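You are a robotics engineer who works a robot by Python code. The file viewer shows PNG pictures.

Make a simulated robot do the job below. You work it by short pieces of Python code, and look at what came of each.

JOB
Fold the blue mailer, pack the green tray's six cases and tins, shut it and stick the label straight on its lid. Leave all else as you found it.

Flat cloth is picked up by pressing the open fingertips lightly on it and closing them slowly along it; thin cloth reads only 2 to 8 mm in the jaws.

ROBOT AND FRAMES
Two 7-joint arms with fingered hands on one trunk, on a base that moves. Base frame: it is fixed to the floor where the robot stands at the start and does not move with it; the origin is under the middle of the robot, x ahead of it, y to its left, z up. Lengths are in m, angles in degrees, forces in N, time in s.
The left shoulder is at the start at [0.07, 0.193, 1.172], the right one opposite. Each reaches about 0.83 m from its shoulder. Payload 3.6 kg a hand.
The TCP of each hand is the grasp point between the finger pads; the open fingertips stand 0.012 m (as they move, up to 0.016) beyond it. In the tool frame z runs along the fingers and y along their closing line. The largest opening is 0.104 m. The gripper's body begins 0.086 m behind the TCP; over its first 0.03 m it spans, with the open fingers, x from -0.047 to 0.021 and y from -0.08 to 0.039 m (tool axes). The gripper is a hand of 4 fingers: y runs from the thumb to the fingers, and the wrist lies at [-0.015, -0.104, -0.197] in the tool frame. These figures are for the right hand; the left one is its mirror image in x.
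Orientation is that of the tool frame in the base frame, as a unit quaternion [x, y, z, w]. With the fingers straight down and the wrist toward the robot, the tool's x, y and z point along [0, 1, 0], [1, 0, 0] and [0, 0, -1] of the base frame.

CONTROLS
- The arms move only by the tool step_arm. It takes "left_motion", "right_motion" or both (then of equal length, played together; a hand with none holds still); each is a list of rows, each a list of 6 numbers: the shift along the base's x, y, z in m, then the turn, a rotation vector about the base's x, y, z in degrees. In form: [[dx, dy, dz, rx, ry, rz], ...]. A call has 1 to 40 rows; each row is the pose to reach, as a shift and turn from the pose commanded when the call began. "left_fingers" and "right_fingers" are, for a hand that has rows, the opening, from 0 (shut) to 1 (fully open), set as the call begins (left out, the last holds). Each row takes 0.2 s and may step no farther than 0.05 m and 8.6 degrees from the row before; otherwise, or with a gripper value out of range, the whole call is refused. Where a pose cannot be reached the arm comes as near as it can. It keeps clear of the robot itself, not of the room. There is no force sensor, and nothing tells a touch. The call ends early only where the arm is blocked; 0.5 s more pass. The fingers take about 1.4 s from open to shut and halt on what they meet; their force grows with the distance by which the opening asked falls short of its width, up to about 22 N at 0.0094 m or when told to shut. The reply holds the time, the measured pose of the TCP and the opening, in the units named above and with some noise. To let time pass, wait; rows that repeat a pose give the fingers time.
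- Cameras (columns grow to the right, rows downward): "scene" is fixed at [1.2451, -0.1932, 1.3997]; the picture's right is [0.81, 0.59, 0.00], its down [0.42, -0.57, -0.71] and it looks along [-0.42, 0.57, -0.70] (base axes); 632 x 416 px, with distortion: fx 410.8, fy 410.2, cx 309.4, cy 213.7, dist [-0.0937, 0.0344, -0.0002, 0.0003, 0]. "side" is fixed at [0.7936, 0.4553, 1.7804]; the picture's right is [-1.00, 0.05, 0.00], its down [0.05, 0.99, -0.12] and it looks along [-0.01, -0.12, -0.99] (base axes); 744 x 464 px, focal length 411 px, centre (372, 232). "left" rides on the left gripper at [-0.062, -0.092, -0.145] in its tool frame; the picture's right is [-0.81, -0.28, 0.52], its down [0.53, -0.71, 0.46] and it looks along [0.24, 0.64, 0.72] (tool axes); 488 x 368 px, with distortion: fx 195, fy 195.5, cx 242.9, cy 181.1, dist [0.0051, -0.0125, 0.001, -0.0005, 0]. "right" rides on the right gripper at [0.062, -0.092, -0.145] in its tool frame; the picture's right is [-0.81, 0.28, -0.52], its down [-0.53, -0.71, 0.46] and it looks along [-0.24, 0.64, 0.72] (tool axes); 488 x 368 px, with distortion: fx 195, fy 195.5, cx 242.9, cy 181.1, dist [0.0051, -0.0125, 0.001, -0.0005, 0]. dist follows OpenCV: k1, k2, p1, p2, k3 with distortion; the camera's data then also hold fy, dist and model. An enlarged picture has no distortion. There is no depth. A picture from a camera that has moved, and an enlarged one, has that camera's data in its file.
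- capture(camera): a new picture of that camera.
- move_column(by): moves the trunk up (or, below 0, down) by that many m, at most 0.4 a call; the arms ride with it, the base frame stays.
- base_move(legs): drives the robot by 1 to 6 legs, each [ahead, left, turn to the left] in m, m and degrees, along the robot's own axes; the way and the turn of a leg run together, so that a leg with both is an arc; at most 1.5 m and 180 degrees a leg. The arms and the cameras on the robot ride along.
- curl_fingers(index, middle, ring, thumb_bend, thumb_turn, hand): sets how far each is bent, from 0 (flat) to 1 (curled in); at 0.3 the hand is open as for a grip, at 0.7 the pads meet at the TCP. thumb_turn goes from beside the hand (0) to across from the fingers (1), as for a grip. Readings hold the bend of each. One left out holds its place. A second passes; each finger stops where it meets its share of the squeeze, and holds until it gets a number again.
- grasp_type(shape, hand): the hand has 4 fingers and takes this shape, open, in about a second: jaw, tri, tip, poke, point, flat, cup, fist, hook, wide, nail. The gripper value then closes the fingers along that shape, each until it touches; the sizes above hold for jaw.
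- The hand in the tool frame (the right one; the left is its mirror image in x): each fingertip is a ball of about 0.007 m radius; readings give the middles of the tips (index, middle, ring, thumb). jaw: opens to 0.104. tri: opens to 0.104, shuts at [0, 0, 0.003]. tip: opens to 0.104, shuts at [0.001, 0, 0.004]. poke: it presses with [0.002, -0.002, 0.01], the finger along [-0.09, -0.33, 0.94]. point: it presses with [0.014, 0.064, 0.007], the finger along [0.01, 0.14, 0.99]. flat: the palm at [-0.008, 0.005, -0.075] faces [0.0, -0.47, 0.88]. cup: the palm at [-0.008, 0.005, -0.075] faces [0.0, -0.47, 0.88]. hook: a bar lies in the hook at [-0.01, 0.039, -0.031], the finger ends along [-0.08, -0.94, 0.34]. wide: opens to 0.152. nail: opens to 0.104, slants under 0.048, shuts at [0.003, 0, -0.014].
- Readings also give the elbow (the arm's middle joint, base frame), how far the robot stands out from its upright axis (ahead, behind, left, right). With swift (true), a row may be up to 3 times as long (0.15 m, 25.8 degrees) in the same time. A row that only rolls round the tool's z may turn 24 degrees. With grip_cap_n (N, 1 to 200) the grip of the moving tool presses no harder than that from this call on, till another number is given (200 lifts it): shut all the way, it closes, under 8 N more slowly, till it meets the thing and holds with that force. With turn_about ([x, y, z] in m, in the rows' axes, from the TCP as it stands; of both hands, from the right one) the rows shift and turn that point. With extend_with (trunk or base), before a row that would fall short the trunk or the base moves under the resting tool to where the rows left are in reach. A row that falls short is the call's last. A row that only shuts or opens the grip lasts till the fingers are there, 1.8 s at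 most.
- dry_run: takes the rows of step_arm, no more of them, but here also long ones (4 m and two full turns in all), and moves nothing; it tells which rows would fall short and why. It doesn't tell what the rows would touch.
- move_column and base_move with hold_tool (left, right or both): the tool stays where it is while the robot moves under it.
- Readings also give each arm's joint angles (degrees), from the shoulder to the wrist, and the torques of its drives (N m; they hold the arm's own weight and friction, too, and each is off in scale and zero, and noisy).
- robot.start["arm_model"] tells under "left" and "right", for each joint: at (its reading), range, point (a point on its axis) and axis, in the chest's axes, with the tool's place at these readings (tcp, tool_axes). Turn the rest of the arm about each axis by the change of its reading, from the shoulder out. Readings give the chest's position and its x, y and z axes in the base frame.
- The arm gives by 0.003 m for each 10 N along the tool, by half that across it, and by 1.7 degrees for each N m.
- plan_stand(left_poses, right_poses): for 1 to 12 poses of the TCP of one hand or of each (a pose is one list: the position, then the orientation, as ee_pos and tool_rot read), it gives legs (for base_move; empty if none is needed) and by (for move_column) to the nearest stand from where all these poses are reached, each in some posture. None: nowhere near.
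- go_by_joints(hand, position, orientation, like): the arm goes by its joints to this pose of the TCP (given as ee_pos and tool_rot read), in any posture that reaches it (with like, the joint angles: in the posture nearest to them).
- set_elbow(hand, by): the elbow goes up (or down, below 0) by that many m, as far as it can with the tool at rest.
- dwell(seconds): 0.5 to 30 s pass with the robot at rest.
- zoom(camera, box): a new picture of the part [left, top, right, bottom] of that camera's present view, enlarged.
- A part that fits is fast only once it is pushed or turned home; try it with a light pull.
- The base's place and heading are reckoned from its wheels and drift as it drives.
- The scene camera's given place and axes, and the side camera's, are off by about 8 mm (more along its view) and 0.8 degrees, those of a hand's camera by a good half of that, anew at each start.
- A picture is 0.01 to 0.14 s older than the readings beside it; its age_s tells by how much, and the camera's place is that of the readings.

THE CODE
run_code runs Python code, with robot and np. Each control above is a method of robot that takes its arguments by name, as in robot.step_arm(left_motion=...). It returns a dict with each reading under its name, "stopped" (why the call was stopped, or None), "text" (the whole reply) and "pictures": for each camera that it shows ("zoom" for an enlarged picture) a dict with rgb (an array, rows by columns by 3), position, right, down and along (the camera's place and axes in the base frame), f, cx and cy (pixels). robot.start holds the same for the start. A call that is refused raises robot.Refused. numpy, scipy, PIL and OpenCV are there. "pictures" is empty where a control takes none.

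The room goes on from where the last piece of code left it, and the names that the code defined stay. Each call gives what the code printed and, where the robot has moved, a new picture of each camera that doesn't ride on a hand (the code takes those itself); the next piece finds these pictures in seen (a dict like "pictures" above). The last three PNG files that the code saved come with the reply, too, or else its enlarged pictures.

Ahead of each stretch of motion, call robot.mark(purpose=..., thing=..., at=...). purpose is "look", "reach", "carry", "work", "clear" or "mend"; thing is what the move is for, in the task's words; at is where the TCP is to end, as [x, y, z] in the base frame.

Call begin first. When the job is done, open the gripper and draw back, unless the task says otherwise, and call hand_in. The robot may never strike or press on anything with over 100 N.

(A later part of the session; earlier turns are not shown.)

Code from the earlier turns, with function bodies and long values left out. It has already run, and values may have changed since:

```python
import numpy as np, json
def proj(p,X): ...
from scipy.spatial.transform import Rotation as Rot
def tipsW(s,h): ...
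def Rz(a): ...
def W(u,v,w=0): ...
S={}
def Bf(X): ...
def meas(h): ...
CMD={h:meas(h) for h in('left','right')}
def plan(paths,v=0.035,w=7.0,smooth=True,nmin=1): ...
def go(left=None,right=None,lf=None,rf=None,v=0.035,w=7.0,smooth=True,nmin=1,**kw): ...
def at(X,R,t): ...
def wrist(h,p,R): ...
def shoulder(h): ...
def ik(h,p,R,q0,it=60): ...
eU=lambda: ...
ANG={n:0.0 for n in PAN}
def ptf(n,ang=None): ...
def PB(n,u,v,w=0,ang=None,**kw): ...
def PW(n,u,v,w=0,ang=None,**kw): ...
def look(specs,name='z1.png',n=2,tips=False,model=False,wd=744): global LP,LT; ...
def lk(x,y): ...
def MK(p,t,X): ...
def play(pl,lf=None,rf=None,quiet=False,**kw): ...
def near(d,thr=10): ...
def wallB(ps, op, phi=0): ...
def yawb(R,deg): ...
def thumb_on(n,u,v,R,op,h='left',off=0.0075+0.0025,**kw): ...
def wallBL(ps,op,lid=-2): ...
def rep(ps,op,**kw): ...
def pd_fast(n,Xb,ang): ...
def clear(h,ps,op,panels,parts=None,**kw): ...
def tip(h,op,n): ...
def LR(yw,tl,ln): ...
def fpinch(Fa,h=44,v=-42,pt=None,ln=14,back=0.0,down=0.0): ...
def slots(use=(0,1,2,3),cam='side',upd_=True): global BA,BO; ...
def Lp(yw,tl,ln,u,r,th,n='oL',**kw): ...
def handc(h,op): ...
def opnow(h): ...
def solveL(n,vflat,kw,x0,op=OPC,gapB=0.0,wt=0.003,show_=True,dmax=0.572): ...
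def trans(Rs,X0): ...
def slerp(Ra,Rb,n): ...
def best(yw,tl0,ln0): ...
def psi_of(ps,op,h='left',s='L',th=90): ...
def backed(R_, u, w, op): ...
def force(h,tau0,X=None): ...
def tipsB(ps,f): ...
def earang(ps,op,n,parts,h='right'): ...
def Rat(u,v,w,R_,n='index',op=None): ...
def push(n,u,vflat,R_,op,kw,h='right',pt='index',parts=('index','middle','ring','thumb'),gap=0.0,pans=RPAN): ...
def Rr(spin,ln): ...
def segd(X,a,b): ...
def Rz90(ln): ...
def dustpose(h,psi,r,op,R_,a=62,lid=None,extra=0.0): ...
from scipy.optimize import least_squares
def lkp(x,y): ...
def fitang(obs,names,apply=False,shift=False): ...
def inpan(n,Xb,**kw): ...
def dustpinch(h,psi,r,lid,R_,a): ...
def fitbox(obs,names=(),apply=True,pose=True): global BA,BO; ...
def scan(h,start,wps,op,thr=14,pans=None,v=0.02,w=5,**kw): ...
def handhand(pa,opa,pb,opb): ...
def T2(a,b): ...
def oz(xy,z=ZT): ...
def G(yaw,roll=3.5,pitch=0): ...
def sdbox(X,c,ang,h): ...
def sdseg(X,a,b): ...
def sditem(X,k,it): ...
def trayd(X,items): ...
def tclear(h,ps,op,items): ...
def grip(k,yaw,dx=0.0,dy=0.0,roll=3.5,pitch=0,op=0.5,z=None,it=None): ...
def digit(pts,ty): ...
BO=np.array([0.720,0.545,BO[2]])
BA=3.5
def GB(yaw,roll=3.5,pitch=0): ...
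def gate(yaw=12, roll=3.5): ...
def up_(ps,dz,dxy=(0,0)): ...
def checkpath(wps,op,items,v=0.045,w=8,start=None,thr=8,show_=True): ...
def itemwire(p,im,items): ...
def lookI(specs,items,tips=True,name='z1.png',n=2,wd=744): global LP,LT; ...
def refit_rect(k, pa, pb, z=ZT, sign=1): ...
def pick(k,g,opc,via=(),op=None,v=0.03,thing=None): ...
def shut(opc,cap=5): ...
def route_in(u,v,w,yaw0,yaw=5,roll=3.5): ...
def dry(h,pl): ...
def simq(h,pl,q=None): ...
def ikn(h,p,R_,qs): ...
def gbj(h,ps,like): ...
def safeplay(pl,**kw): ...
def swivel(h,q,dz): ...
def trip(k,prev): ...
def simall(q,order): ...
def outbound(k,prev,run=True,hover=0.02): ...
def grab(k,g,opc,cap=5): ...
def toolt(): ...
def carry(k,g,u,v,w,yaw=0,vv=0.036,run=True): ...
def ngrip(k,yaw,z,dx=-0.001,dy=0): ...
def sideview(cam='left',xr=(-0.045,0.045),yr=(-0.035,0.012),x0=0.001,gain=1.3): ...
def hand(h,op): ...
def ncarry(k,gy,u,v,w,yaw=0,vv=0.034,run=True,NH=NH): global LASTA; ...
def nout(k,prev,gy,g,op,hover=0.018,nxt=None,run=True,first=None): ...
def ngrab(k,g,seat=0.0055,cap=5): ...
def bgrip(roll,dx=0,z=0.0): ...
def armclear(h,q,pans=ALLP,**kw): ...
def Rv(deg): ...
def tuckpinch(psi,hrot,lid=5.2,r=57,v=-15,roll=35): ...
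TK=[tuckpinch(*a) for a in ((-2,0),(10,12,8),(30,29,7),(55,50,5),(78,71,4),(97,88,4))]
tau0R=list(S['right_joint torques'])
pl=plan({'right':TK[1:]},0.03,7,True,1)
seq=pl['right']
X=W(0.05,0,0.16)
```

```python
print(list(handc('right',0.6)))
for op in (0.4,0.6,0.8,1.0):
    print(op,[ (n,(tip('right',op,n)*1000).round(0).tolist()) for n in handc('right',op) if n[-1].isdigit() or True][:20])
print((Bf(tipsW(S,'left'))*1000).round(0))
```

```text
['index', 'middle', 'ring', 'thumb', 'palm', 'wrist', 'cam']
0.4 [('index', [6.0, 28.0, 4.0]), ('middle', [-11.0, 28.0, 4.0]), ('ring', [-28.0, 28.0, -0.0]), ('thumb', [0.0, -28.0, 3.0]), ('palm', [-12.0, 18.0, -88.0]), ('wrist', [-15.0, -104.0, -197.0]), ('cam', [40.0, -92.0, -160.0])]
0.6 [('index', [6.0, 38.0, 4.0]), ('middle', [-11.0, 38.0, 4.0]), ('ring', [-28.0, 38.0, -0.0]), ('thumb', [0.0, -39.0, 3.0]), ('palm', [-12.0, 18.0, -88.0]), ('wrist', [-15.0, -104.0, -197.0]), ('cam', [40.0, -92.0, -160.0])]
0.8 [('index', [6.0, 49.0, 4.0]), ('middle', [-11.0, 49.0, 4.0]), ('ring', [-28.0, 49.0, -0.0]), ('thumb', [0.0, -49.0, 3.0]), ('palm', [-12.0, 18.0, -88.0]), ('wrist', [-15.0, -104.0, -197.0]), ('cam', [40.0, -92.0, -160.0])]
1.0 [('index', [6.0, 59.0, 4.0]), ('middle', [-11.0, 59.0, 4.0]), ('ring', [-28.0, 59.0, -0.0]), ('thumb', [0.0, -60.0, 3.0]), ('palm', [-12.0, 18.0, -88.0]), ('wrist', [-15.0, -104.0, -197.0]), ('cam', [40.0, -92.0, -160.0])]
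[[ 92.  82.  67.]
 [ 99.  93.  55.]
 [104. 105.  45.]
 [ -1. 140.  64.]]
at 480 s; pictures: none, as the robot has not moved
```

```python
def LA(phi): return 180-phi-ANG['B']
def thp(phi,psi,r,v,R_,op,off=0):
    C=PW('T',306.8+r,v,-9.35-off,T=psi,lid=LA(phi)); return at(C,R_,tip('right',op,'thumb'))
def tiptuck(phi,psi): return (PB('T',381.3,0,-1.1,T=psi,lid=LA(phi))*1000).round(1)
states=[(88.8,45,62,0),(70,49,60,5),(52,56,57,12),(40,68,53,18),(33,83,50,23),(30,100,46,25),(21,98,44,25)]
op=0.65
q0=np.array(S['right_joint angles'])
for yaw,roll in ((0,10),(0,25),(15,15),(20,25)):
    print('--- yaw,roll',yaw,roll)
    for phi,psi,r,pit in states:
        ps=thp(phi,psi,r,55,GB(yaw,roll,pit),op)
        c=clear('right',ps,op,['lid','T','F','dL','oL','sL','B'],T=psi,lid=LA(phi))
        q,e=ik('right',ps[0],ps[1],np.array([60,70,-80,70,-60,-10,60.]))
        print(phi,psi,(Bf(ps[0])*1000).round(),tiptuck(phi,psi),near(c,15),'hh %.0f'%(1000*handhand(CMD['left'],0.9,ps,op)),q.round(),'%.4f'%e,'d %.3f'%np.linalg.norm(wrist('right',*ps)-shoulder('right')))
print([ (j['range']) for j in robot.start['arm_model']['right']['joints']] if 'joints' in robot.start['arm_model']['right'] else robot.start['arm_model']['right'])
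```

```text
--- yaw,roll 0 10
88.8 45 [ 81.  54. 281.] [ 25.    0.  280.8] {'thumb/T': -0.7} hh 153 [114.   4. -78.  91.  50. -88.  85.] 0.0000 d 0.463
70 49 [ 19.  54. 256.] [-38.7   0.  247. ] {'thumb/T': -0.7} hh 140 [ 104.    4.  -77.  108.   37. -100.   93.] 0.0000 d 0.401
52 56 [-28.  53. 213.] [-84.4   0.  192.5] {'thumb/T': -0.6} hh 133 [  89.    2.  -79.  118.   15. -110.   92.] 0.0002 d 0.360
40 68 [-45.  52. 174.] [-98.3   0.  141. ] {'middle/lid': 13.0, 'ring/lid': 12.9, 'thumb/T': -0.7} hh 126 [  77.    1.  -83.  119.   -5. -110.   87.] 0.0000 d 0.355
33 83 [-45.  52. 147.] [-91.2   0.  104.2] {'index/lid': 11.1, 'middle/lid': 8.6, 'ring/lid': 8.4, 'thumb/T': -0.7} hh 114 [  69.    2.  -85.  117.  -19. -105.   85.] 0.0001 d 0.364
30 100 [-35.  51. 134.] [-72.9   0.   84.6] {'index/lid': 12.1, 'middle/lid': 9.6, 'ring/lid': 9.3, 'thumb/T': -0.6} hh 107 [  67.    3.  -85.  114.  -23. -101.   85.] 0.0000 d 0.375
21 98 [-39.  51. 112.] [-74.3   0.   60.9] {'index/lid': 5.9, 'middle/lid': 3.1, 'ring/lid': 3.2, 'thumb/T': -0.7, 'thumb/F': 6.3} hh 95 [ 63.   4. -85. 112. -26. -98.  86.] 0.0000 d 0.383
--- yaw,roll 0 25
88.8 45 [ 81.  54. 281.] [ 25.    0.  280.8] {'thumb/T': -0.7} hh 153 [114.  13. -82.  99.  52. -73.  96.] 0.0001 d 0.434
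70 49 [ 19.  52. 255.] [-38.7   0.  247. ] {'thumb/T': -0.7} hh 140 [104.  13. -80. 115.  36. -86. 105.] 0.0000 d 0.371
52 56 [-28.  50. 212.] [-84.4   0.  192.5] {'thumb/T': -0.6} hh 137 [ 89.  11. -81. 125.  13. -98. 105.] 0.0001 d 0.331
40 68 [-45.  48. 173.] [-98.3   0.  141. ] {'index/lid': 14.9, 'middle/lid': 9.4, 'ring/lid': 5.9, 'thumb/T': -0.7} hh 131 [ 75.  10. -84. 125.  -7. -99. 100.] 0.0000 d 0.329
33 83 [-45.  47. 145.] [-91.2   0.  104.2] {'index/lid': 10.3, 'middle/lid': 4.2, 'ring/lid': 0.3, 'thumb/T': -0.7} hh 120 [ 66.  10. -84. 122. -21. -95.  98.] 0.0000 d 0.342
30 100 [-35.  46. 133.] [-72.9   0.   84.6] {'index/lid': 11.1, 'middle/lid': 4.9, 'ring/lid': 0.8, 'thumb/T': -0.6} hh 110 [ 64.  10. -84. 119. -24. -91.  98.] 0.0001 d 0.356
21 98 [-39.  46. 111.] [-74.3   0.   60.9] {'index/lid': 4.8, 'middle/lid': -1.9, 'ring/lid': -6.0, 'thumb/T': -0.7, 'thumb/F': 6.3} hh 102 [ 61.  11. -84. 117. -28. -88.  99.] 0.0000 d 0.365
--- yaw,roll 15 15
88.8 45 [ 80.  65. 281.] [ 25.    0.  280.8] {'thumb/T': -0.7} hh 146 [118.   9. -84.  92.  61. -69.  74.] 0.0000 d 0.461
70 49 [ 18.  64. 256.] [-38.7   0.  247. ] {'thumb/T': -0.7} hh 129 [109.  11. -81. 110.  45. -80.  87.] 0.0002 d 0.393
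52 56 [-28.  62. 213.] [-84.4   0.  192.5] {'thumb/T': -0.6} hh 113 [ 95.  11. -82. 122.  23. -90.  91.] 0.0000 d 0.345
40 68 [-45.  61. 173.] [-98.3   0.  141. ] {'index/lid': 13.7, 'middle/lid': 13.0, 'ring/lid': 14.6, 'thumb/T': -0.7} hh 113 [ 82.  11. -84. 124.   4. -91.  88.] 0.0000 d 0.334
33 83 [-45.  60. 147.] [-91.2   0.  104.2] {'index/lid': 9.9, 'middle/lid': 8.5, 'ring/lid': 9.5, 'thumb/T': -0.7} hh 101 [ 73.  12. -86. 122. -10. -87.  86.] 0.0002 d 0.341
30 100 [-35.  59. 134.] [-72.9   0.   84.6] {'index/lid': 11.1, 'middle/lid': 9.4, 'ring/lid': 10.1, 'thumb/T': -0.6} hh 93 [ 71.  13. -85. 120. -14. -83.  86.] 0.0000 d 0.353
21 98 [-39.  59. 112.] [-74.3   0.   60.9] {'index/lid': 5.1, 'middle/lid': 2.5, 'ring/lid': 2.8, 'thumb/T': -0.7, 'thumb/F': 6.3} hh 82 [ 67.  13. -86. 118. -18. -81.  86.] 0.0000 d 0.361
--- yaw,roll 20 25
88.8 45 [ 79.  68. 281.] [ 25.    0.  280.8] {'thumb/T': -0.7} hh 144 [121.  15. -90.  92.  71. -52.  72.] 0.0000 d 0.459
70 49 [ 17.  66. 255.] [-38.7   0.  247. ] {'thumb/T': -0.7} hh 123 [112.  18. -86. 111.  49. -62.  88.] 0.0000 d 0.388
52 56 [-28.  64. 212.] [-84.4   0.  192.5] {'thumb/T': -0.6} hh 109 [ 96.  18. -84. 123.  25. -73.  95.] 0.0000 d 0.338
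40 68 [-45.  62. 173.] [-98.3   0.  141. ] {'index/lid': 13.0, 'middle/lid': 10.9, 'ring/lid': 11.1, 'thumb/T': -0.7} hh 111 [ 83.  19. -85. 126.   6. -75.  94.] 0.0000 d 0.327
33 83 [-44.  60. 145.] [-91.2   0.  104.2] {'index/lid': 9.2, 'middle/lid': 6.1, 'ring/lid': 5.3, 'thumb/T': -0.7} hh 100 [ 74.  19. -85. 124.  -7. -73.  93.] 0.0000 d 0.335
30 100 [-34.  59. 133.] [-72.9   0.   84.6] {'index/lid': 10.4, 'middle/lid': 6.8, 'ring/lid': 5.6, 'thumb/T': -0.6} hh 92 [ 71.  20. -84. 121. -11. -69.  93.] 0.0000 d 0.348
21 98 [-39.  59. 111.] [-74.3   0.   60.9] {'index/lid': 4.3, 'middle/lid': -0.6, 'ring/lid': -2.6, 'thumb/lid': 14.5, 'thumb/T': -0.7, 'thumb/F': 6.3} hh 80 [ 67.  20. -84. 119. -15. -66.  93.] 0.0000 d 0.357
{'at': [78.04, 10.58, -53.65, 115.59, 18.48, -113.92, 60.21], 'range': [[-66.0, 170.0], [-23.0, 147.0], [-147.0, 147.0], [2.0, 144.0], [-164.0, 164.0], [-115.0, 115.0], [-172.0, 172.0]], 'point': [[0.02, -0.1246, 0.0], [0.02, -0.1926, 0.0], [0.11, -0.2098, -0.0191], [0.3278, -0.2268, -0.0476], [0.3405, -0.1486, 0.0078], [0.3064, 0.0068, 0.122], [0.3561, 0.0068, 0.0986]], 'axis': [[0.0, -1.0, 0.0], [-0.2073, 0.0, -0.9783], [0.9616, -0.1837, -0.2038], [0.0605, -0.5827, 0.8104], [-0.1741, 0.7933, 0.5834], [0.3689, -0.4968, 0.7856], [0.9052, 0.0, -0.425]], 'slides': [False, False, False, False, False, False, False], 'tcp': [0.4908, 0.0218, -0.0036], 'tool_axes': [[0.0, 1.0, 0.0], [0.8842, 0.0, 0.4671], [0.4671, 0.0, -0.8842]]}
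at 480 s; pictures: none, as the robot has not moved
```

```python
YW,RL=20,15; op=0.65
p0,R0=CMD['right']
from scipy.spatial.transform import Slerp
Rend=GB(YW,RL,0)
sl=Slerp([0,1],Rot.from_matrix([R0,Rend]))
print('turn',np.degrees(Rot.from_matrix(Rend@R0.T).magnitude()))
pre=thp(88.8,45,60,50,Rend,op,off=22)
print((Bf(pre[0])*1000).round())
REL=[(W(0.000,-0.020,0.250),sl(0.08).as_matrix()),(W(-0.008,-0.005,0.285),sl(0.3).as_matrix()),(W(0.025,0.025,0.318),sl(0.6).as_matrix()),(W(0.068,0.052,0.318),sl(0.88).as_matrix()),pre]
for T_ in (42,55):
    print('T',T_); pl_=scan('right',CMD['right'],REL,op,thr=12,T=T_,v=0.035,w=7)
print(len(pl_),dry('right',pl_))
qq=simq('right',pl_); print([q.round().tolist() for q,e in qq[::4]],max(e for q,e in qq))
```

```text
turn 88.12270196090483
[ 95.  63. 296.]
T 42
right [  2. -20. 246.] {'middle/T': 3.0, 'ring/T': -3.0}
right [ -4. -18. 262.] {'ring/T': 8.7}
T 55
right [  2. -20. 246.] {'index/T': 10.2, 'middle/T': 6.5, 'ring/T': 7.5}
13 every row is in reach
[[59.0, 33.0, -79.0, 116.0, -94.0, -51.0, 122.0], [71.0, 30.0, -73.0, 137.0, -26.0, -62.0, 76.0], [92.0, 17.0, -64.0, 123.0, 22.0, -79.0, 68.0], [102.0, 4.0, -60.0, 86.0, 50.0, -83.0, 54.0]] 8.985256909428304e-05
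at 480 s; pictures: scene, side
```

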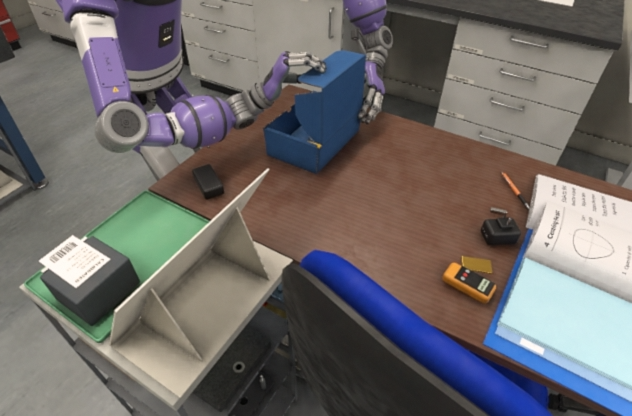

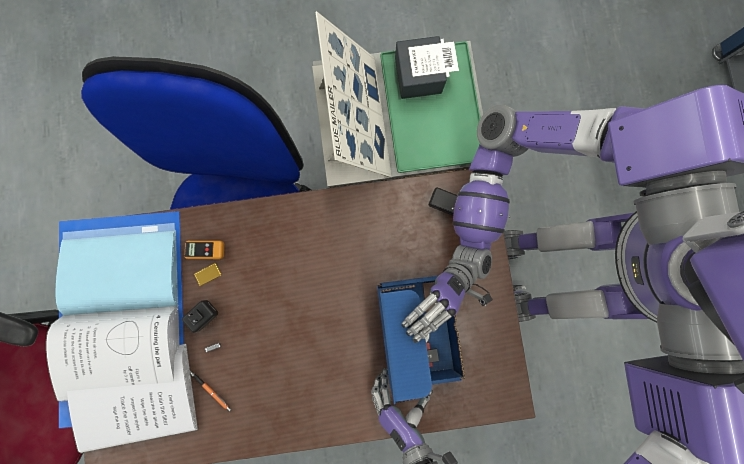

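```python
seq=[(p0+np.array([0,0,0.002]),R0),(p0+np.array([0,0,0.006])-eU()*0.003,R0),(p0+np.array([0,0,0.013])-eU()*0.011,sl(0.03).as_matrix())]+list(pl_)
MK('reach','tuck flap and lid of the blue mailer',pre)
r=safeplay({'right':seq},rf=op,quiet=True)
print(S['right_opening'],(Bf(meas('right')[0])*1000).round(0), S['right_joint angles'])
ANG['T']=45
X=W(0.05,0,0.2)
look([('scene',X,3),('side',X,3),('left',X,1),('right',X,1)],tips=True,model=True)
```

```text
0.0677 [ 94.  64. 298.] [101.7, 2.6, -58.2, 86.9, 48.6, -84.7, 52.9]
at 484 s; pictures: scene, side, z1.png
```

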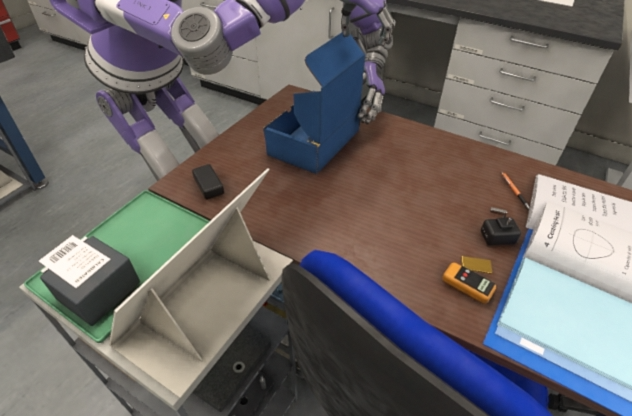

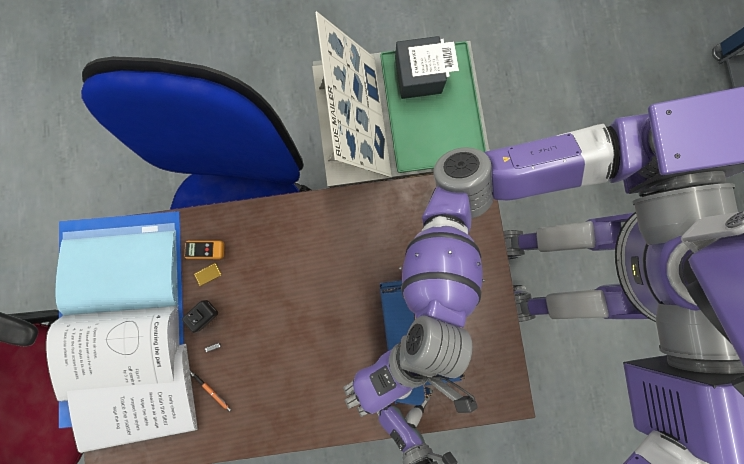

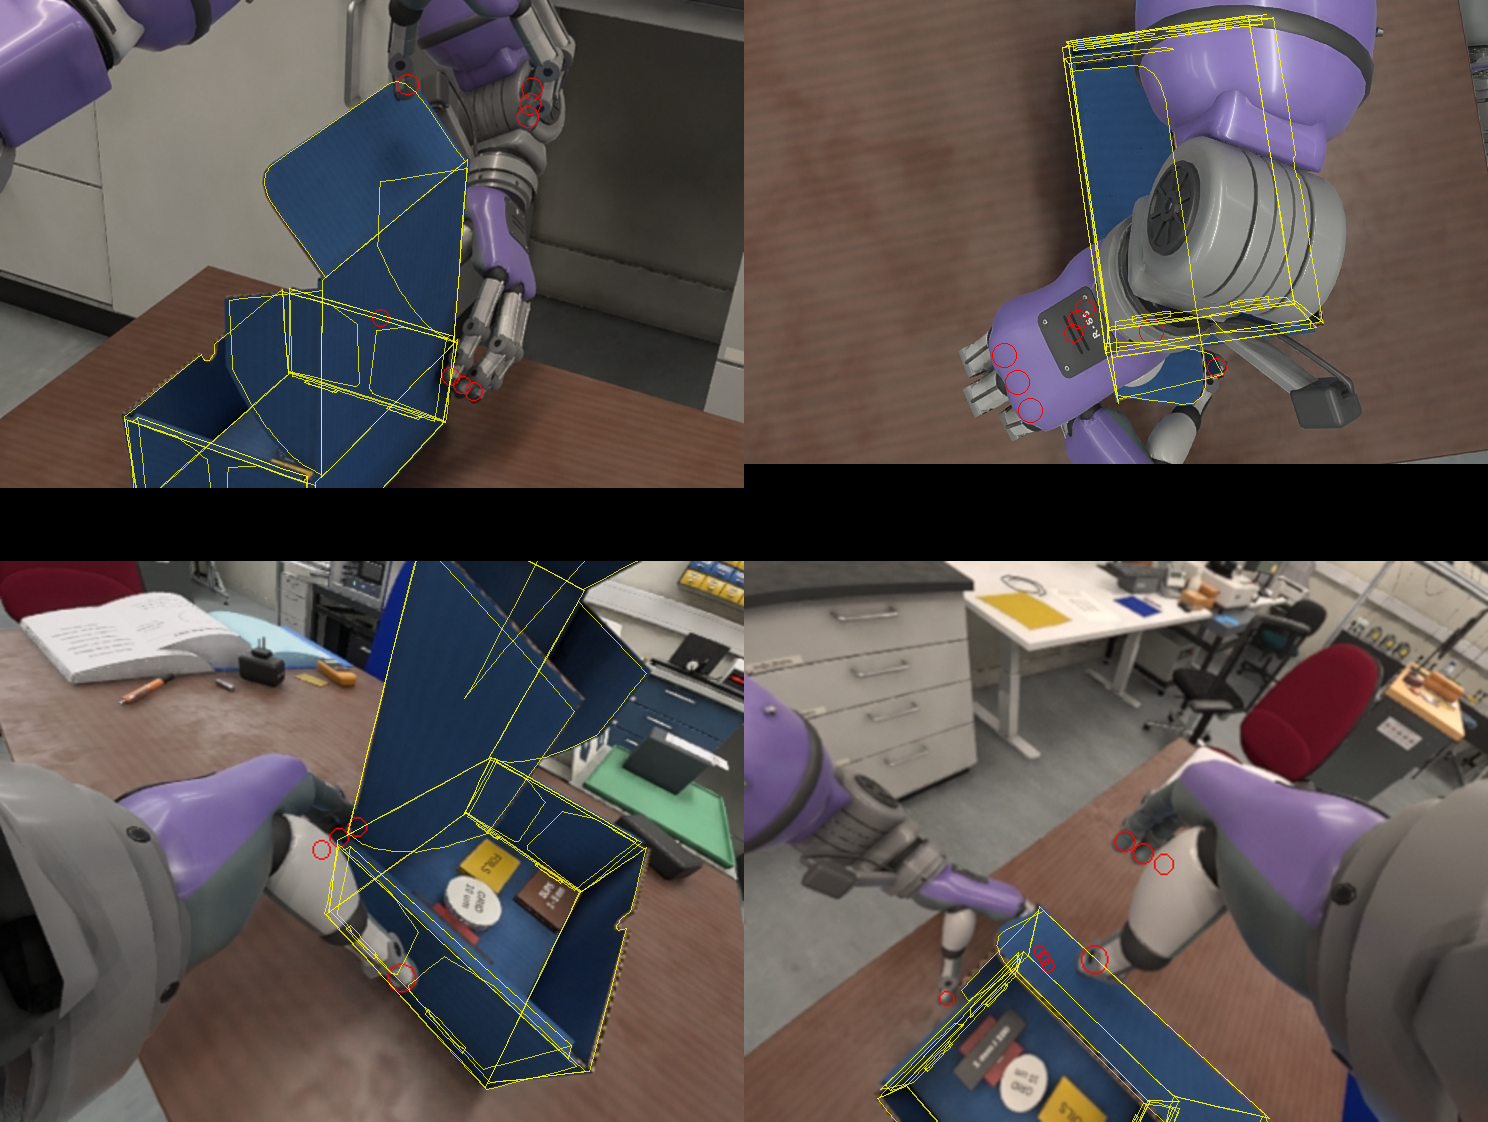

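```python
ST=[(87,45,60,0),(78,47,59,2),(69,49,58,6),(60,52,57,10),(52,56,55.5,14),(45,62,54,18),(39,70,52,21),(34.5,80,50,24),(32,90,48,26),(30.5,100,46,27)]
CL=[thp(ph,ps_,r,50,GB(YW,RL,pi),op) for ph,ps_,r,pi in ST]
for s_,ps in zip(ST,CL): print(s_,(Bf(ps[0])*1000).round(),near(clear('right',ps,op,['lid','T','F','dL','oL','sL','B'],T=s_[1],lid=LA(s_[0])),12))
BS2=(CMD['left'][0]-eU()*0.003,CMD['left'][1])
pl=plan({'right':CL[:6]},0.022,6,True,1); n=len(pl['right'])
pl['left']=[(CMD['left'][0]+(BS2[0]-CMD['left'][0])*min(1,(i+1)/3),BS2[1]) for i in range(n)]
sv=CMD['right']; print(n,dry('right',pl['right']+CL[6:]))
MK('work','lid of the blue mailer',CL[5])
r=safeplay(pl,quiet=True)
print((Bf(meas('right')[0])*1000).round(0), S['right_joint angles'],(Bf(tipsW(S,'left'))*1000).round(0))
ANG['T']=62; ANG['lid']=LA(45)
X=W(0.0,0,0.12)
look([('scene',X,3),('side',X,3),('left',X,1),('right',X,1)],tips=True,model=True)
```

```text
(87, 45, 60, 0) [ 74.  63. 278.] {'thumb/T': -0.7}
(78, 47, 59, 2) [ 44.  63. 268.] {'thumb/T': -0.7}
(69, 49, 58, 6) [ 16.  62. 254.] {'thumb/T': -0.7}
(60, 52, 57, 10) [ -9.  61. 235.] {'thumb/T': -0.7}
(52, 56, 55.5, 14) [-28.  60. 214.] {'thumb/T': -0.6}
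(45, 62, 54, 18) [-40.  59. 193.] {'thumb/T': -0.7}
(39, 70, 52, 21) [-46.  59. 171.] {'thumb/T': -0.7}
(34.5, 80, 50, 24) [-46.  58. 154.] {'index/lid': 11.7, 'middle/lid': 11.2, 'thumb/T': -0.7}
(32, 90, 48, 26) [-42.  57. 143.] {'index/lid': 11.3, 'middle/lid': 10.6, 'thumb/T': -0.6}
(30.5, 100, 46, 27) [-35.  57. 136.] {'middle/lid': 11.4, 'thumb/T': -0.7}
8 every row is in reach
[-41.  58. 196.] [81.8, 12.6, -78.7, 126.0, 8.8, -88.5, 80.2] [[ 88.  84.  67.]
 [ 94.  94.  55.]
 [100. 106.  44.]
 [ -5. 142.  64.]]
at 486 s; pictures: scene, side, z1.png
```

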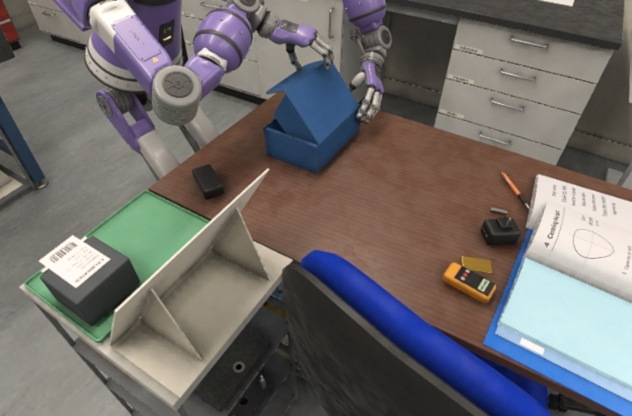

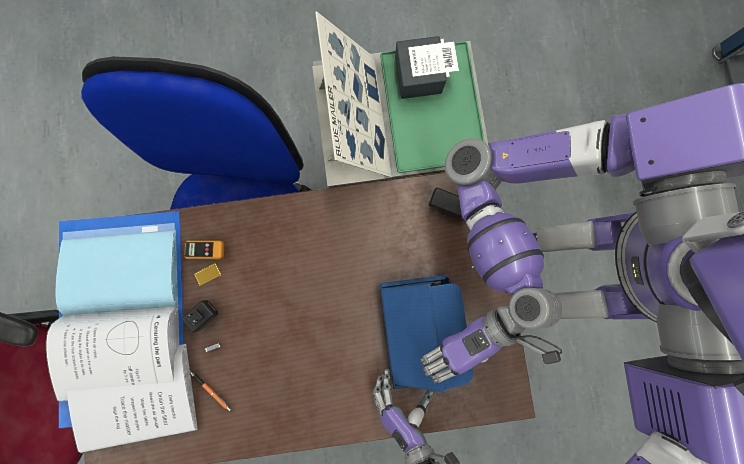

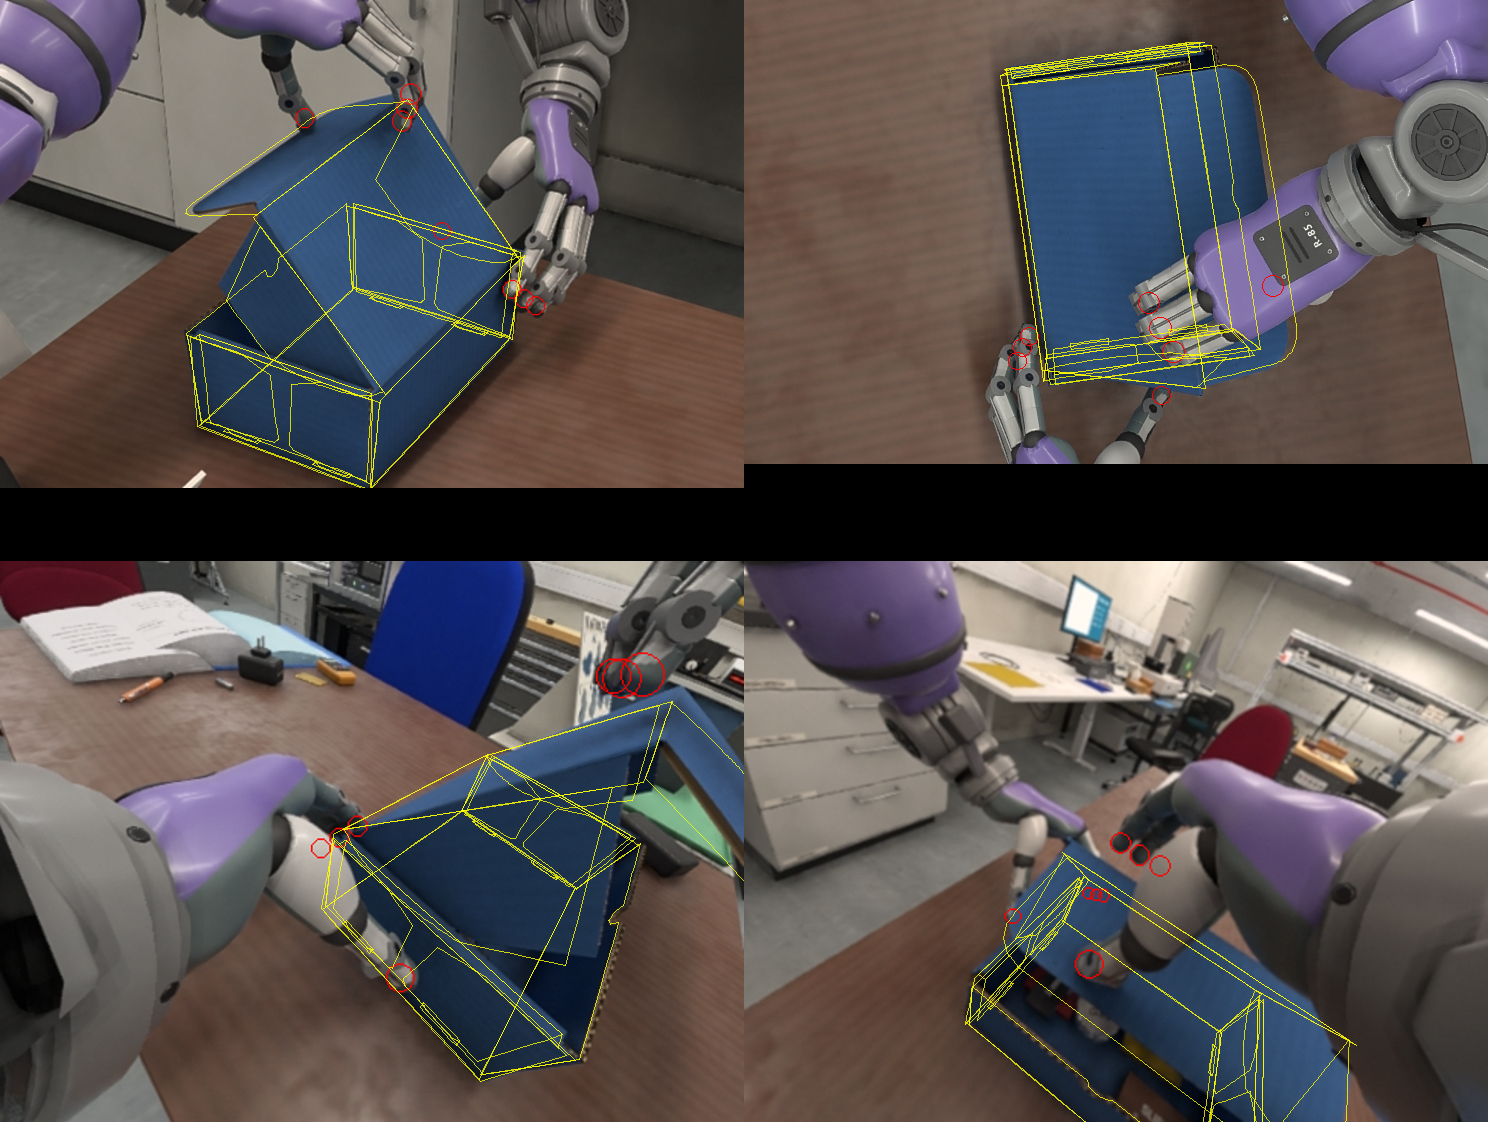

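```python
look([('scene',W(-0.02,-0.06,0.12),4.5),('side',W(-0.02,0,0.14),4),('left',X,1),('right',W(-0.08,0.03,0.15),1.5)],tips=False,model=False)
```

```text
at 486 s; pictures: z1.png
```

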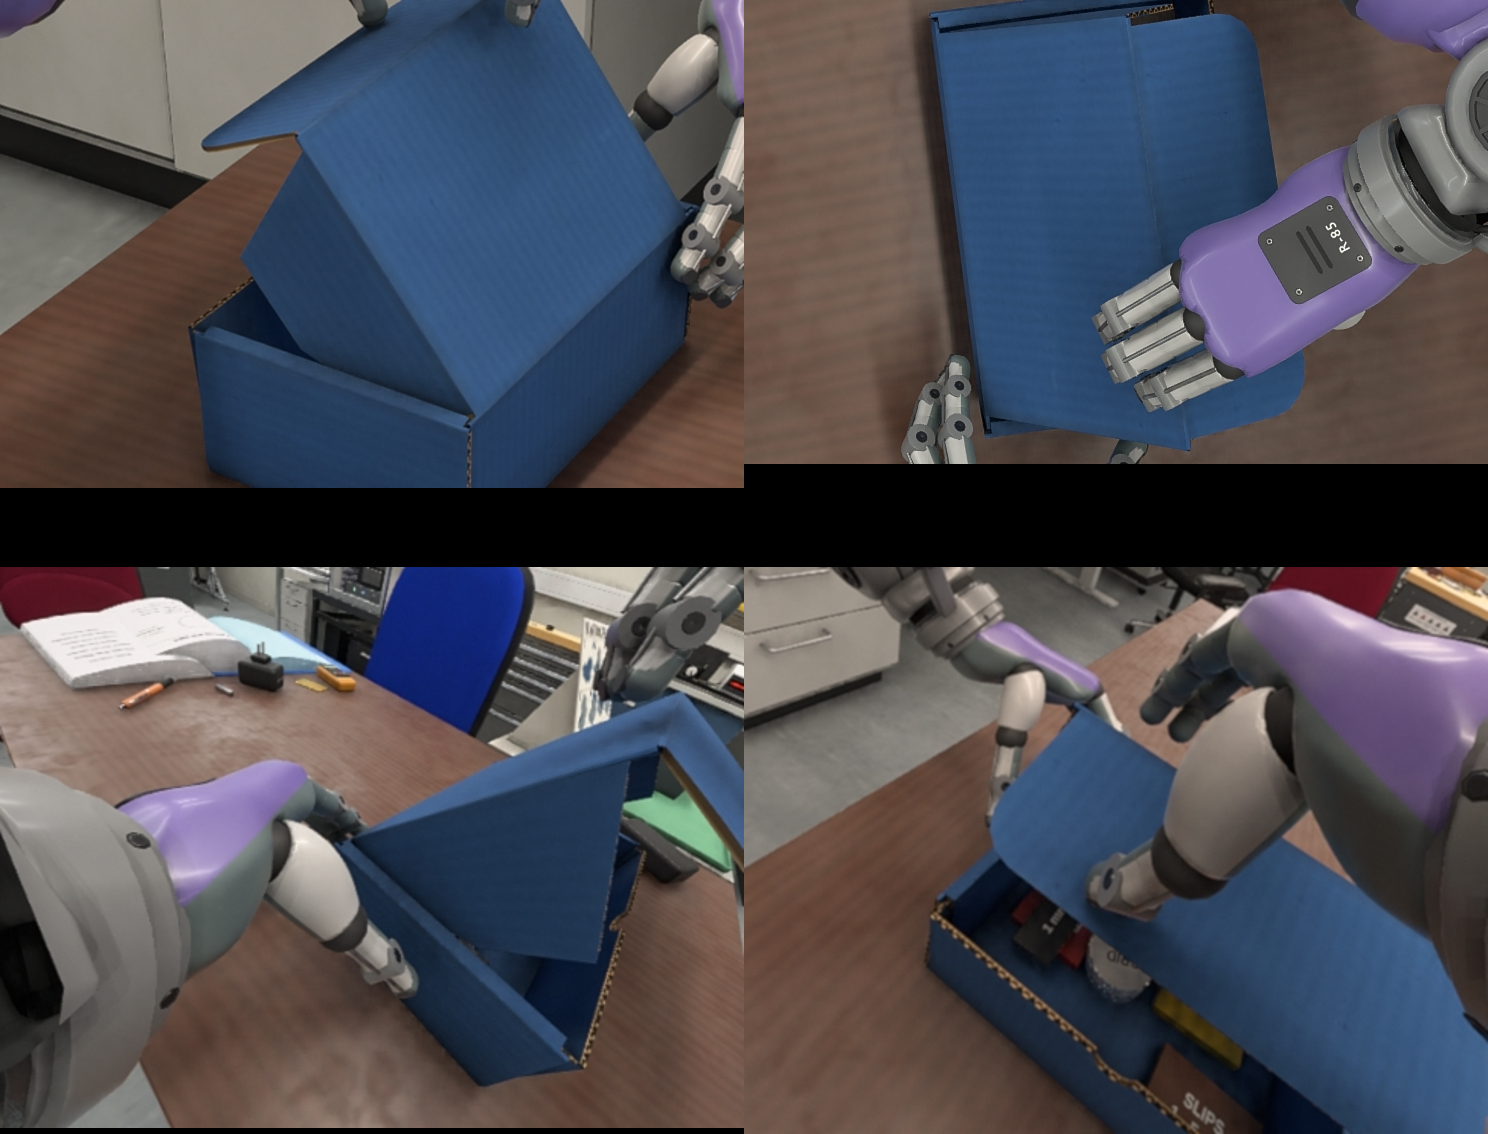

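```python
def fitgen(pts,lines,names,pose=False,apply=True):
    global BO,BA
    x0=[ANG[n] for n in names]+[0,0,0]
    def f(x):
        kw=dict(zip(names,x)); r=[]; du,dv,dt=x[-3:] if pose else (0,0,0)
        def XW(pt): return W(*(Rz(dt)@PB(pt[0],pt[1],pt[2],pt[3] if len(pt)>3 else -1.1,**kw)+np.array([du,dv,0])/1000))
        for pt,xy in pts:
            p,uv=lkp(*xy); X=XW(pt); r+=list((proj(p,X[None])[0]-uv)*((X-p['position'])@p['along'])/p['f']*1000)
        for a,b,xy in lines:
            o,d=lk(*xy)[:2] if False else (None,None)
            p,uv=lkp(*xy); A,B_=XW(a),XW(b); Xs=np.linspace(A,B_,200); U=proj(p,Xs); i=min(198,np.argmin(np.linalg.norm(U-uv,axis=1)))
            t=U[i+1]-U[i]; t/=np.linalg.norm(t); r.append(((U[i]-uv)@np.array([-t[1],t[0]]))*((Xs[i]-p['position'])@p['along'])/p['f']*1000)
        return np.array(r+list(1e-3*np.array(x[-3:])))
    s=least_squares(f,x0,diff_step=None); print({k:round(float(v),1) for k,v in zip(list(names)+['du','dv','dt'],s.x)},'res mm',s.fun[:-3].round(1).tolist())
    if apply:
        ANG.update({n:float(v) for n,v in zip(names,s.x)})
        if pose: BO=W(s.x[-3]/1000,s.x[-2]/1000); BA=BA+s.x[-1]
TE=(('T',381.3,-90),('T',381.3,90))
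fitgen([(('lid',306.8,-106.8),(298,135)),(('lid',306.8,-106.8),(1128,17)),(('lid',306.8,106.8),(1189,450)),(('lid',306.8,106.8),(662,748))],
 [(*TE,(1264,100)),(*TE,(1277,185)),(*TE,(1100,935)),(*TE,(1300,1062)),(*TE,(280,82))],['lid','T'])
def thumb_on_tuck():
    C=Bf(tipsW(S,'right')[3]); R_,t_=ptf('T'); c=R_.T@(C-t_)*1000; return round(c[0]-306.8,1),round(c[1],1),round(c[2],1)
print('phi',180-ANG['B']-ANG['lid'],thumb_on_tuck())
```

```text
{'lid': 45.6, 'T': 65.7, 'du': 0.0, 'dv': 0.0, 'dt': 0.0} res mm [2.9, 5.1, -5.8, -0.3, -2.7, -1.8, -6.8, 2.9, 0.6, 0.1, 1.3, -4.7, -1.4]
phi 48.43855767637205 (np.float64(63.5), np.float64(48.4), np.float64(-8.7))
at 486 s; pictures: none, as the robot has not moved
```

```python
PTS=[(('lid',306.8,-106.8),(298,135)),(('lid',306.8,-106.8),(1128,17)),(('lid',306.8,106.8),(1189,450)),(('lid',306.8,106.8),(662,748))]
LNS=[(*TE,(1264,100)),(*TE,(1277,185)),(*TE,(1100,935)),(*TE,(1300,1062)),(*TE,(280,82))]
fitgen(PTS,LNS,['B','lid','T'])
print('phi',180-ANG['B']-ANG['lid'],thumb_on_tuck(),(PB('lid',157.5,0,-1.1)*1000).round(1),(PB('T',306.8,0,-1.1)*1000).round(1),(PB('T',381.3,0,-1.1)*1000).round(1),(PB('F',-157.5,0,-1.1)*1000).round(1))
look([('scene',W(-0.02,-0.06,0.12),4.5),('side',W(-0.02,0,0.14),4),('left',X,1),('right',W(-0.08,0.03,0.15),1.5)],tips=True,model=True)
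```

```text
{'B': 92.2, 'lid': 36.0, 'T': 74.0, 'du': 0.0, 'dv': 0.0, 'dt': 0.0} res mm [0.9, -0.7, -2.9, -0.6, 0.3, -0.5, 0.2, -1.2, 0.6, 0.2, 1.2, -4.8, -1.2]
phi 51.7984479057376 (np.float64(62.8), np.float64(48.4), np.float64(-8.0)) [73.   0.  80.1] [-19.3   0.  197.5] [-88.3   0.  169.4] [-82.9   0.   79.9]
at 486 s; pictures: z1.png
```

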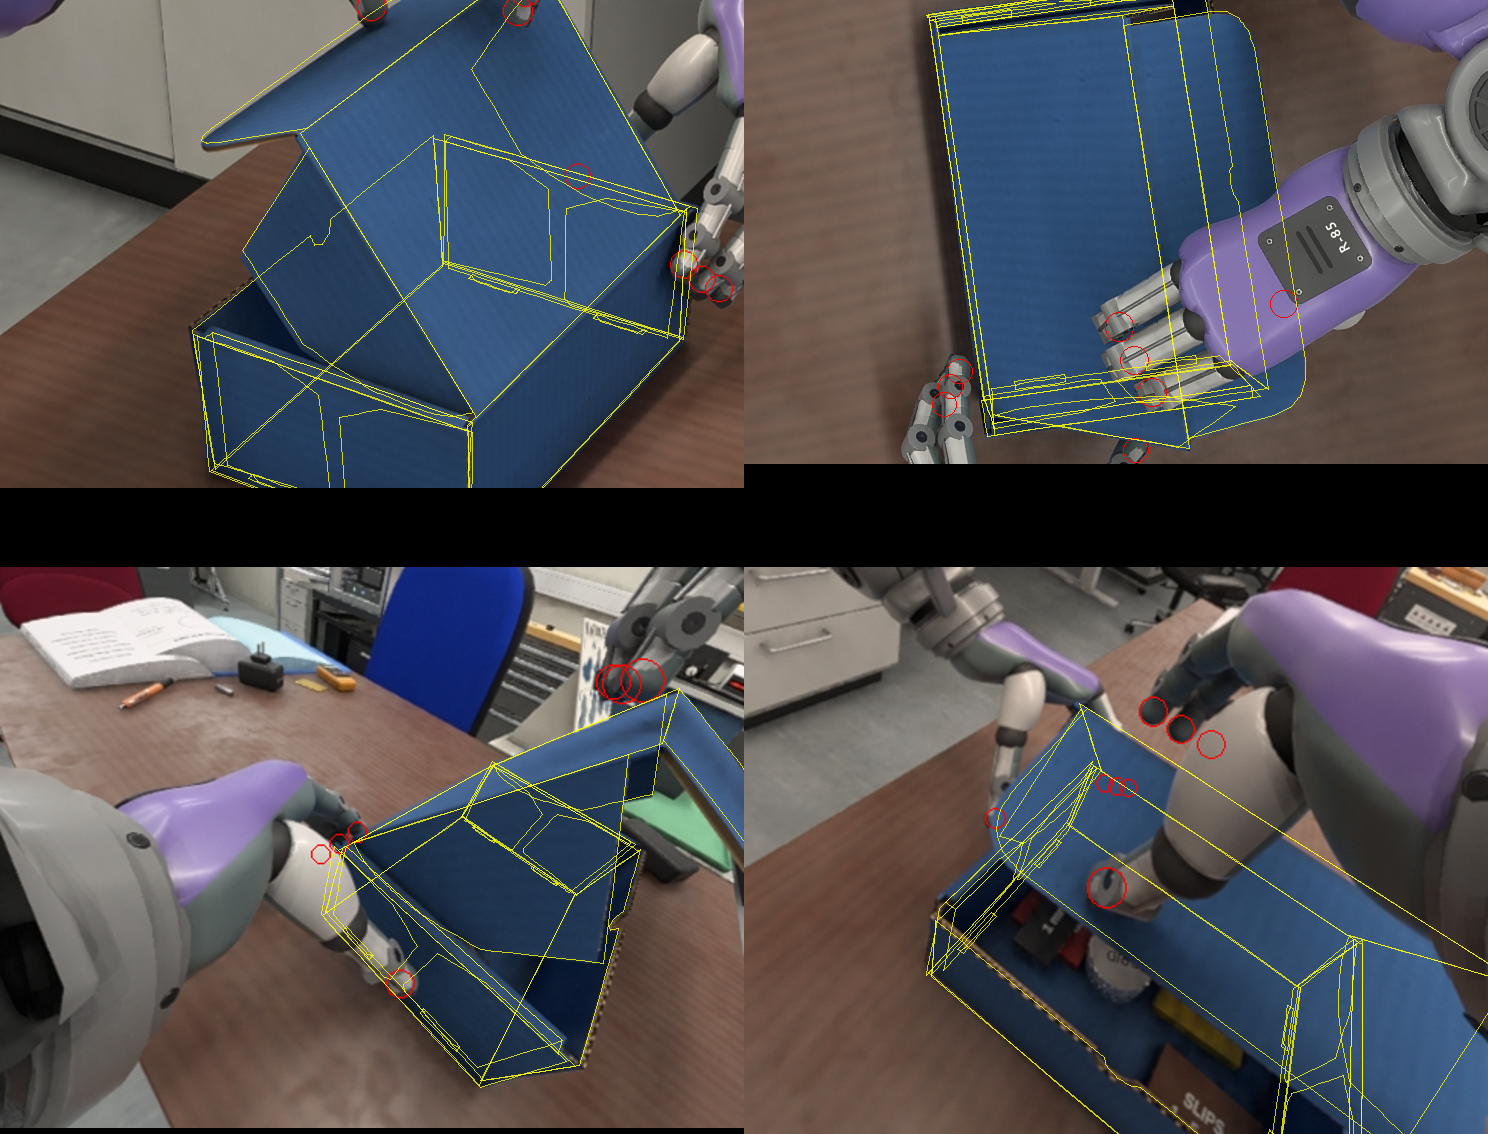

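```python
from scipy.optimize import brentq
def two(phi,psi,r,B=90,gap=0.0,v=48.5,op=0.65,yaw=YW,roll=RL):
    kw=dict(B=B,lid=180-phi-B,T=psi)
    def P(pit): return at(PW('T',306.8+r,v,-9.0,**kw),GB(yaw,roll,pit),tip('right',op,'thumb'))
    def g(pit):
        ps=P(pit); R_,t_=ptf('lid',{**ANG,**kw})
        c=np.array([R_.T@(Bf(ps[0]+ps[1]@tip('right',op,n))-t_)*1000 for n in('index','middle','ring')])
        return (-c[:,2]-9.35).min()-gap,c
    pit=brentq(lambda x:g(x)[0],-20,45); ps=P(pit); c=g(pit)[1]
    return ps,pit,c,kw
ST2=[(46,78,61,91.5,5),(40,84,58,91,1),(34.5,93,55,90.5,0),(31,103,52,90,0),(26,103,49,90,0),(22,101,46,90,0)]
C2=[]
for ph,psi,r,B_,gp in ST2:
    ps,pit,c,kw=two(ph,psi,r,B_,gp); C2.append(ps)
    print(ph,psi,r,'pitch %.1f'%pit,(Bf(ps[0])*1000).round(),'a',(c[:,0]-157.5).round(),'v',c[:,1].round(),'h',(-c[:,2]-9.35).round(1),'tip',(PB('T',381.3,0,-1.1,**kw)*1000).round(),near(clear('right',ps,0.65,['lid','T','F','dL','oL','sL'],['thumb','palm','wrist','cam'],**kw),12))
print((Bf(CMD['right'][0])*1000).round())
print(dry('right',plan({'right':C2},0.012,5,True,1)['right']))
```

```text
46 78 61 pitch 18.8 [-48.  58. 178.] a [138. 131. 127.] v [74. 59. 43.] h [5.  6.  8.8] tip [-93.   0. 148.] {'thumb/T': -1.0}
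40 84 58 pitch 17.1 [-49.  58. 156.] a [122. 115. 111.] v [75. 60. 43.] h [1.  1.2 3.8] tip [-93.   0. 124.] {'thumb/T': -1.0}
34.5 93 55 pitch 19.5 [-46.  57. 138.] a [109. 102.  98.] v [74. 59. 42.] h [ 0.4 -0.   2. ] tip [-86.   0. 101.] {'thumb/T': -1.0}
31 103 52 pitch 19.9 [-38.  57. 126.] a [97. 90. 86.] v [74. 58. 42.] h [0.9 0.  1.8] tip [-75.   0.  86.] {'thumb/T': -1.0}
26 103 49 pitch 22.0 [-40.  57. 117.] a [94. 87. 83.] v [73. 57. 41.] h [1.5 0.  1.3] tip [-75.   0.  73.] {'thumb/T': -1.0}
22 101 46 pitch 23.4 [-43.  56. 111.] a [94. 87. 83.] v [72. 57. 40.] h [2.  0.  0.9] tip [-76.   0.  63.] {'thumb/T': -1.0, 'thumb/F': 5.0}
[-40.  59. 193.]
every row is in reach
at 486 s; pictures: scene, side
```

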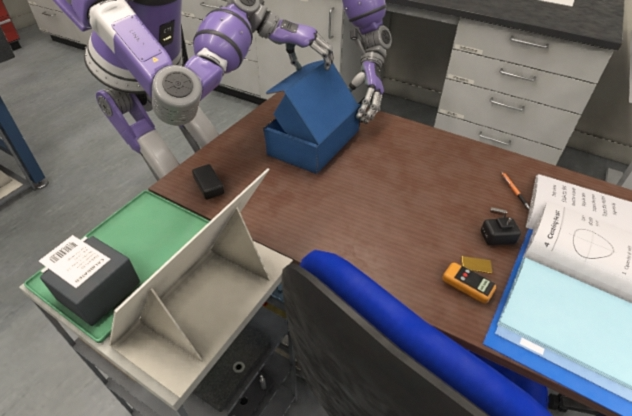

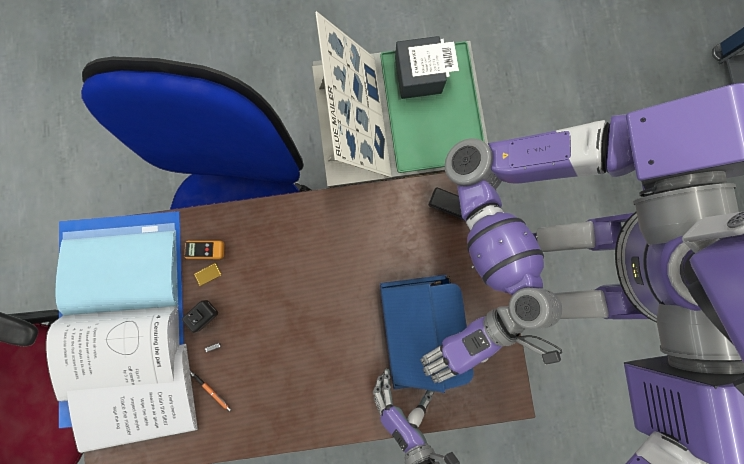

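```python
MK('work','lid and tuck flap of the blue mailer',C2[3])
r=safeplay(plan({'right':C2[:4]},0.012,5,True,1),quiet=True)
print((Bf(meas('right')[0])*1000).round(0),(Bf(tipsW(S,'right'))*1000).round(0),S['right_opening'],(Bf(tipsW(S,'left'))*1000).round(0))
ANG.update(B=90,lid=59,T=103)
look([('scene',W(-0.02,-0.06,0.10),4.5),('side',W(-0.02,0,0.12),4),('left',X,1),('right',W(-0.08,0.02,0.10),1.5)],tips=True,model=True)
```

```text
[-39.  58. 129.] [[ -5.  74. 139.]
 [  2.  58. 135.]
 [  5.  42. 134.]
 [-79.  49. 113.]] 0.0677 [[ 89.  84.  67.]
 [ 95.  94.  55.]
 [100. 106.  44.]
 [ -5. 142.  64.]]
at 488 s; pictures: scene, side, z1.png
```

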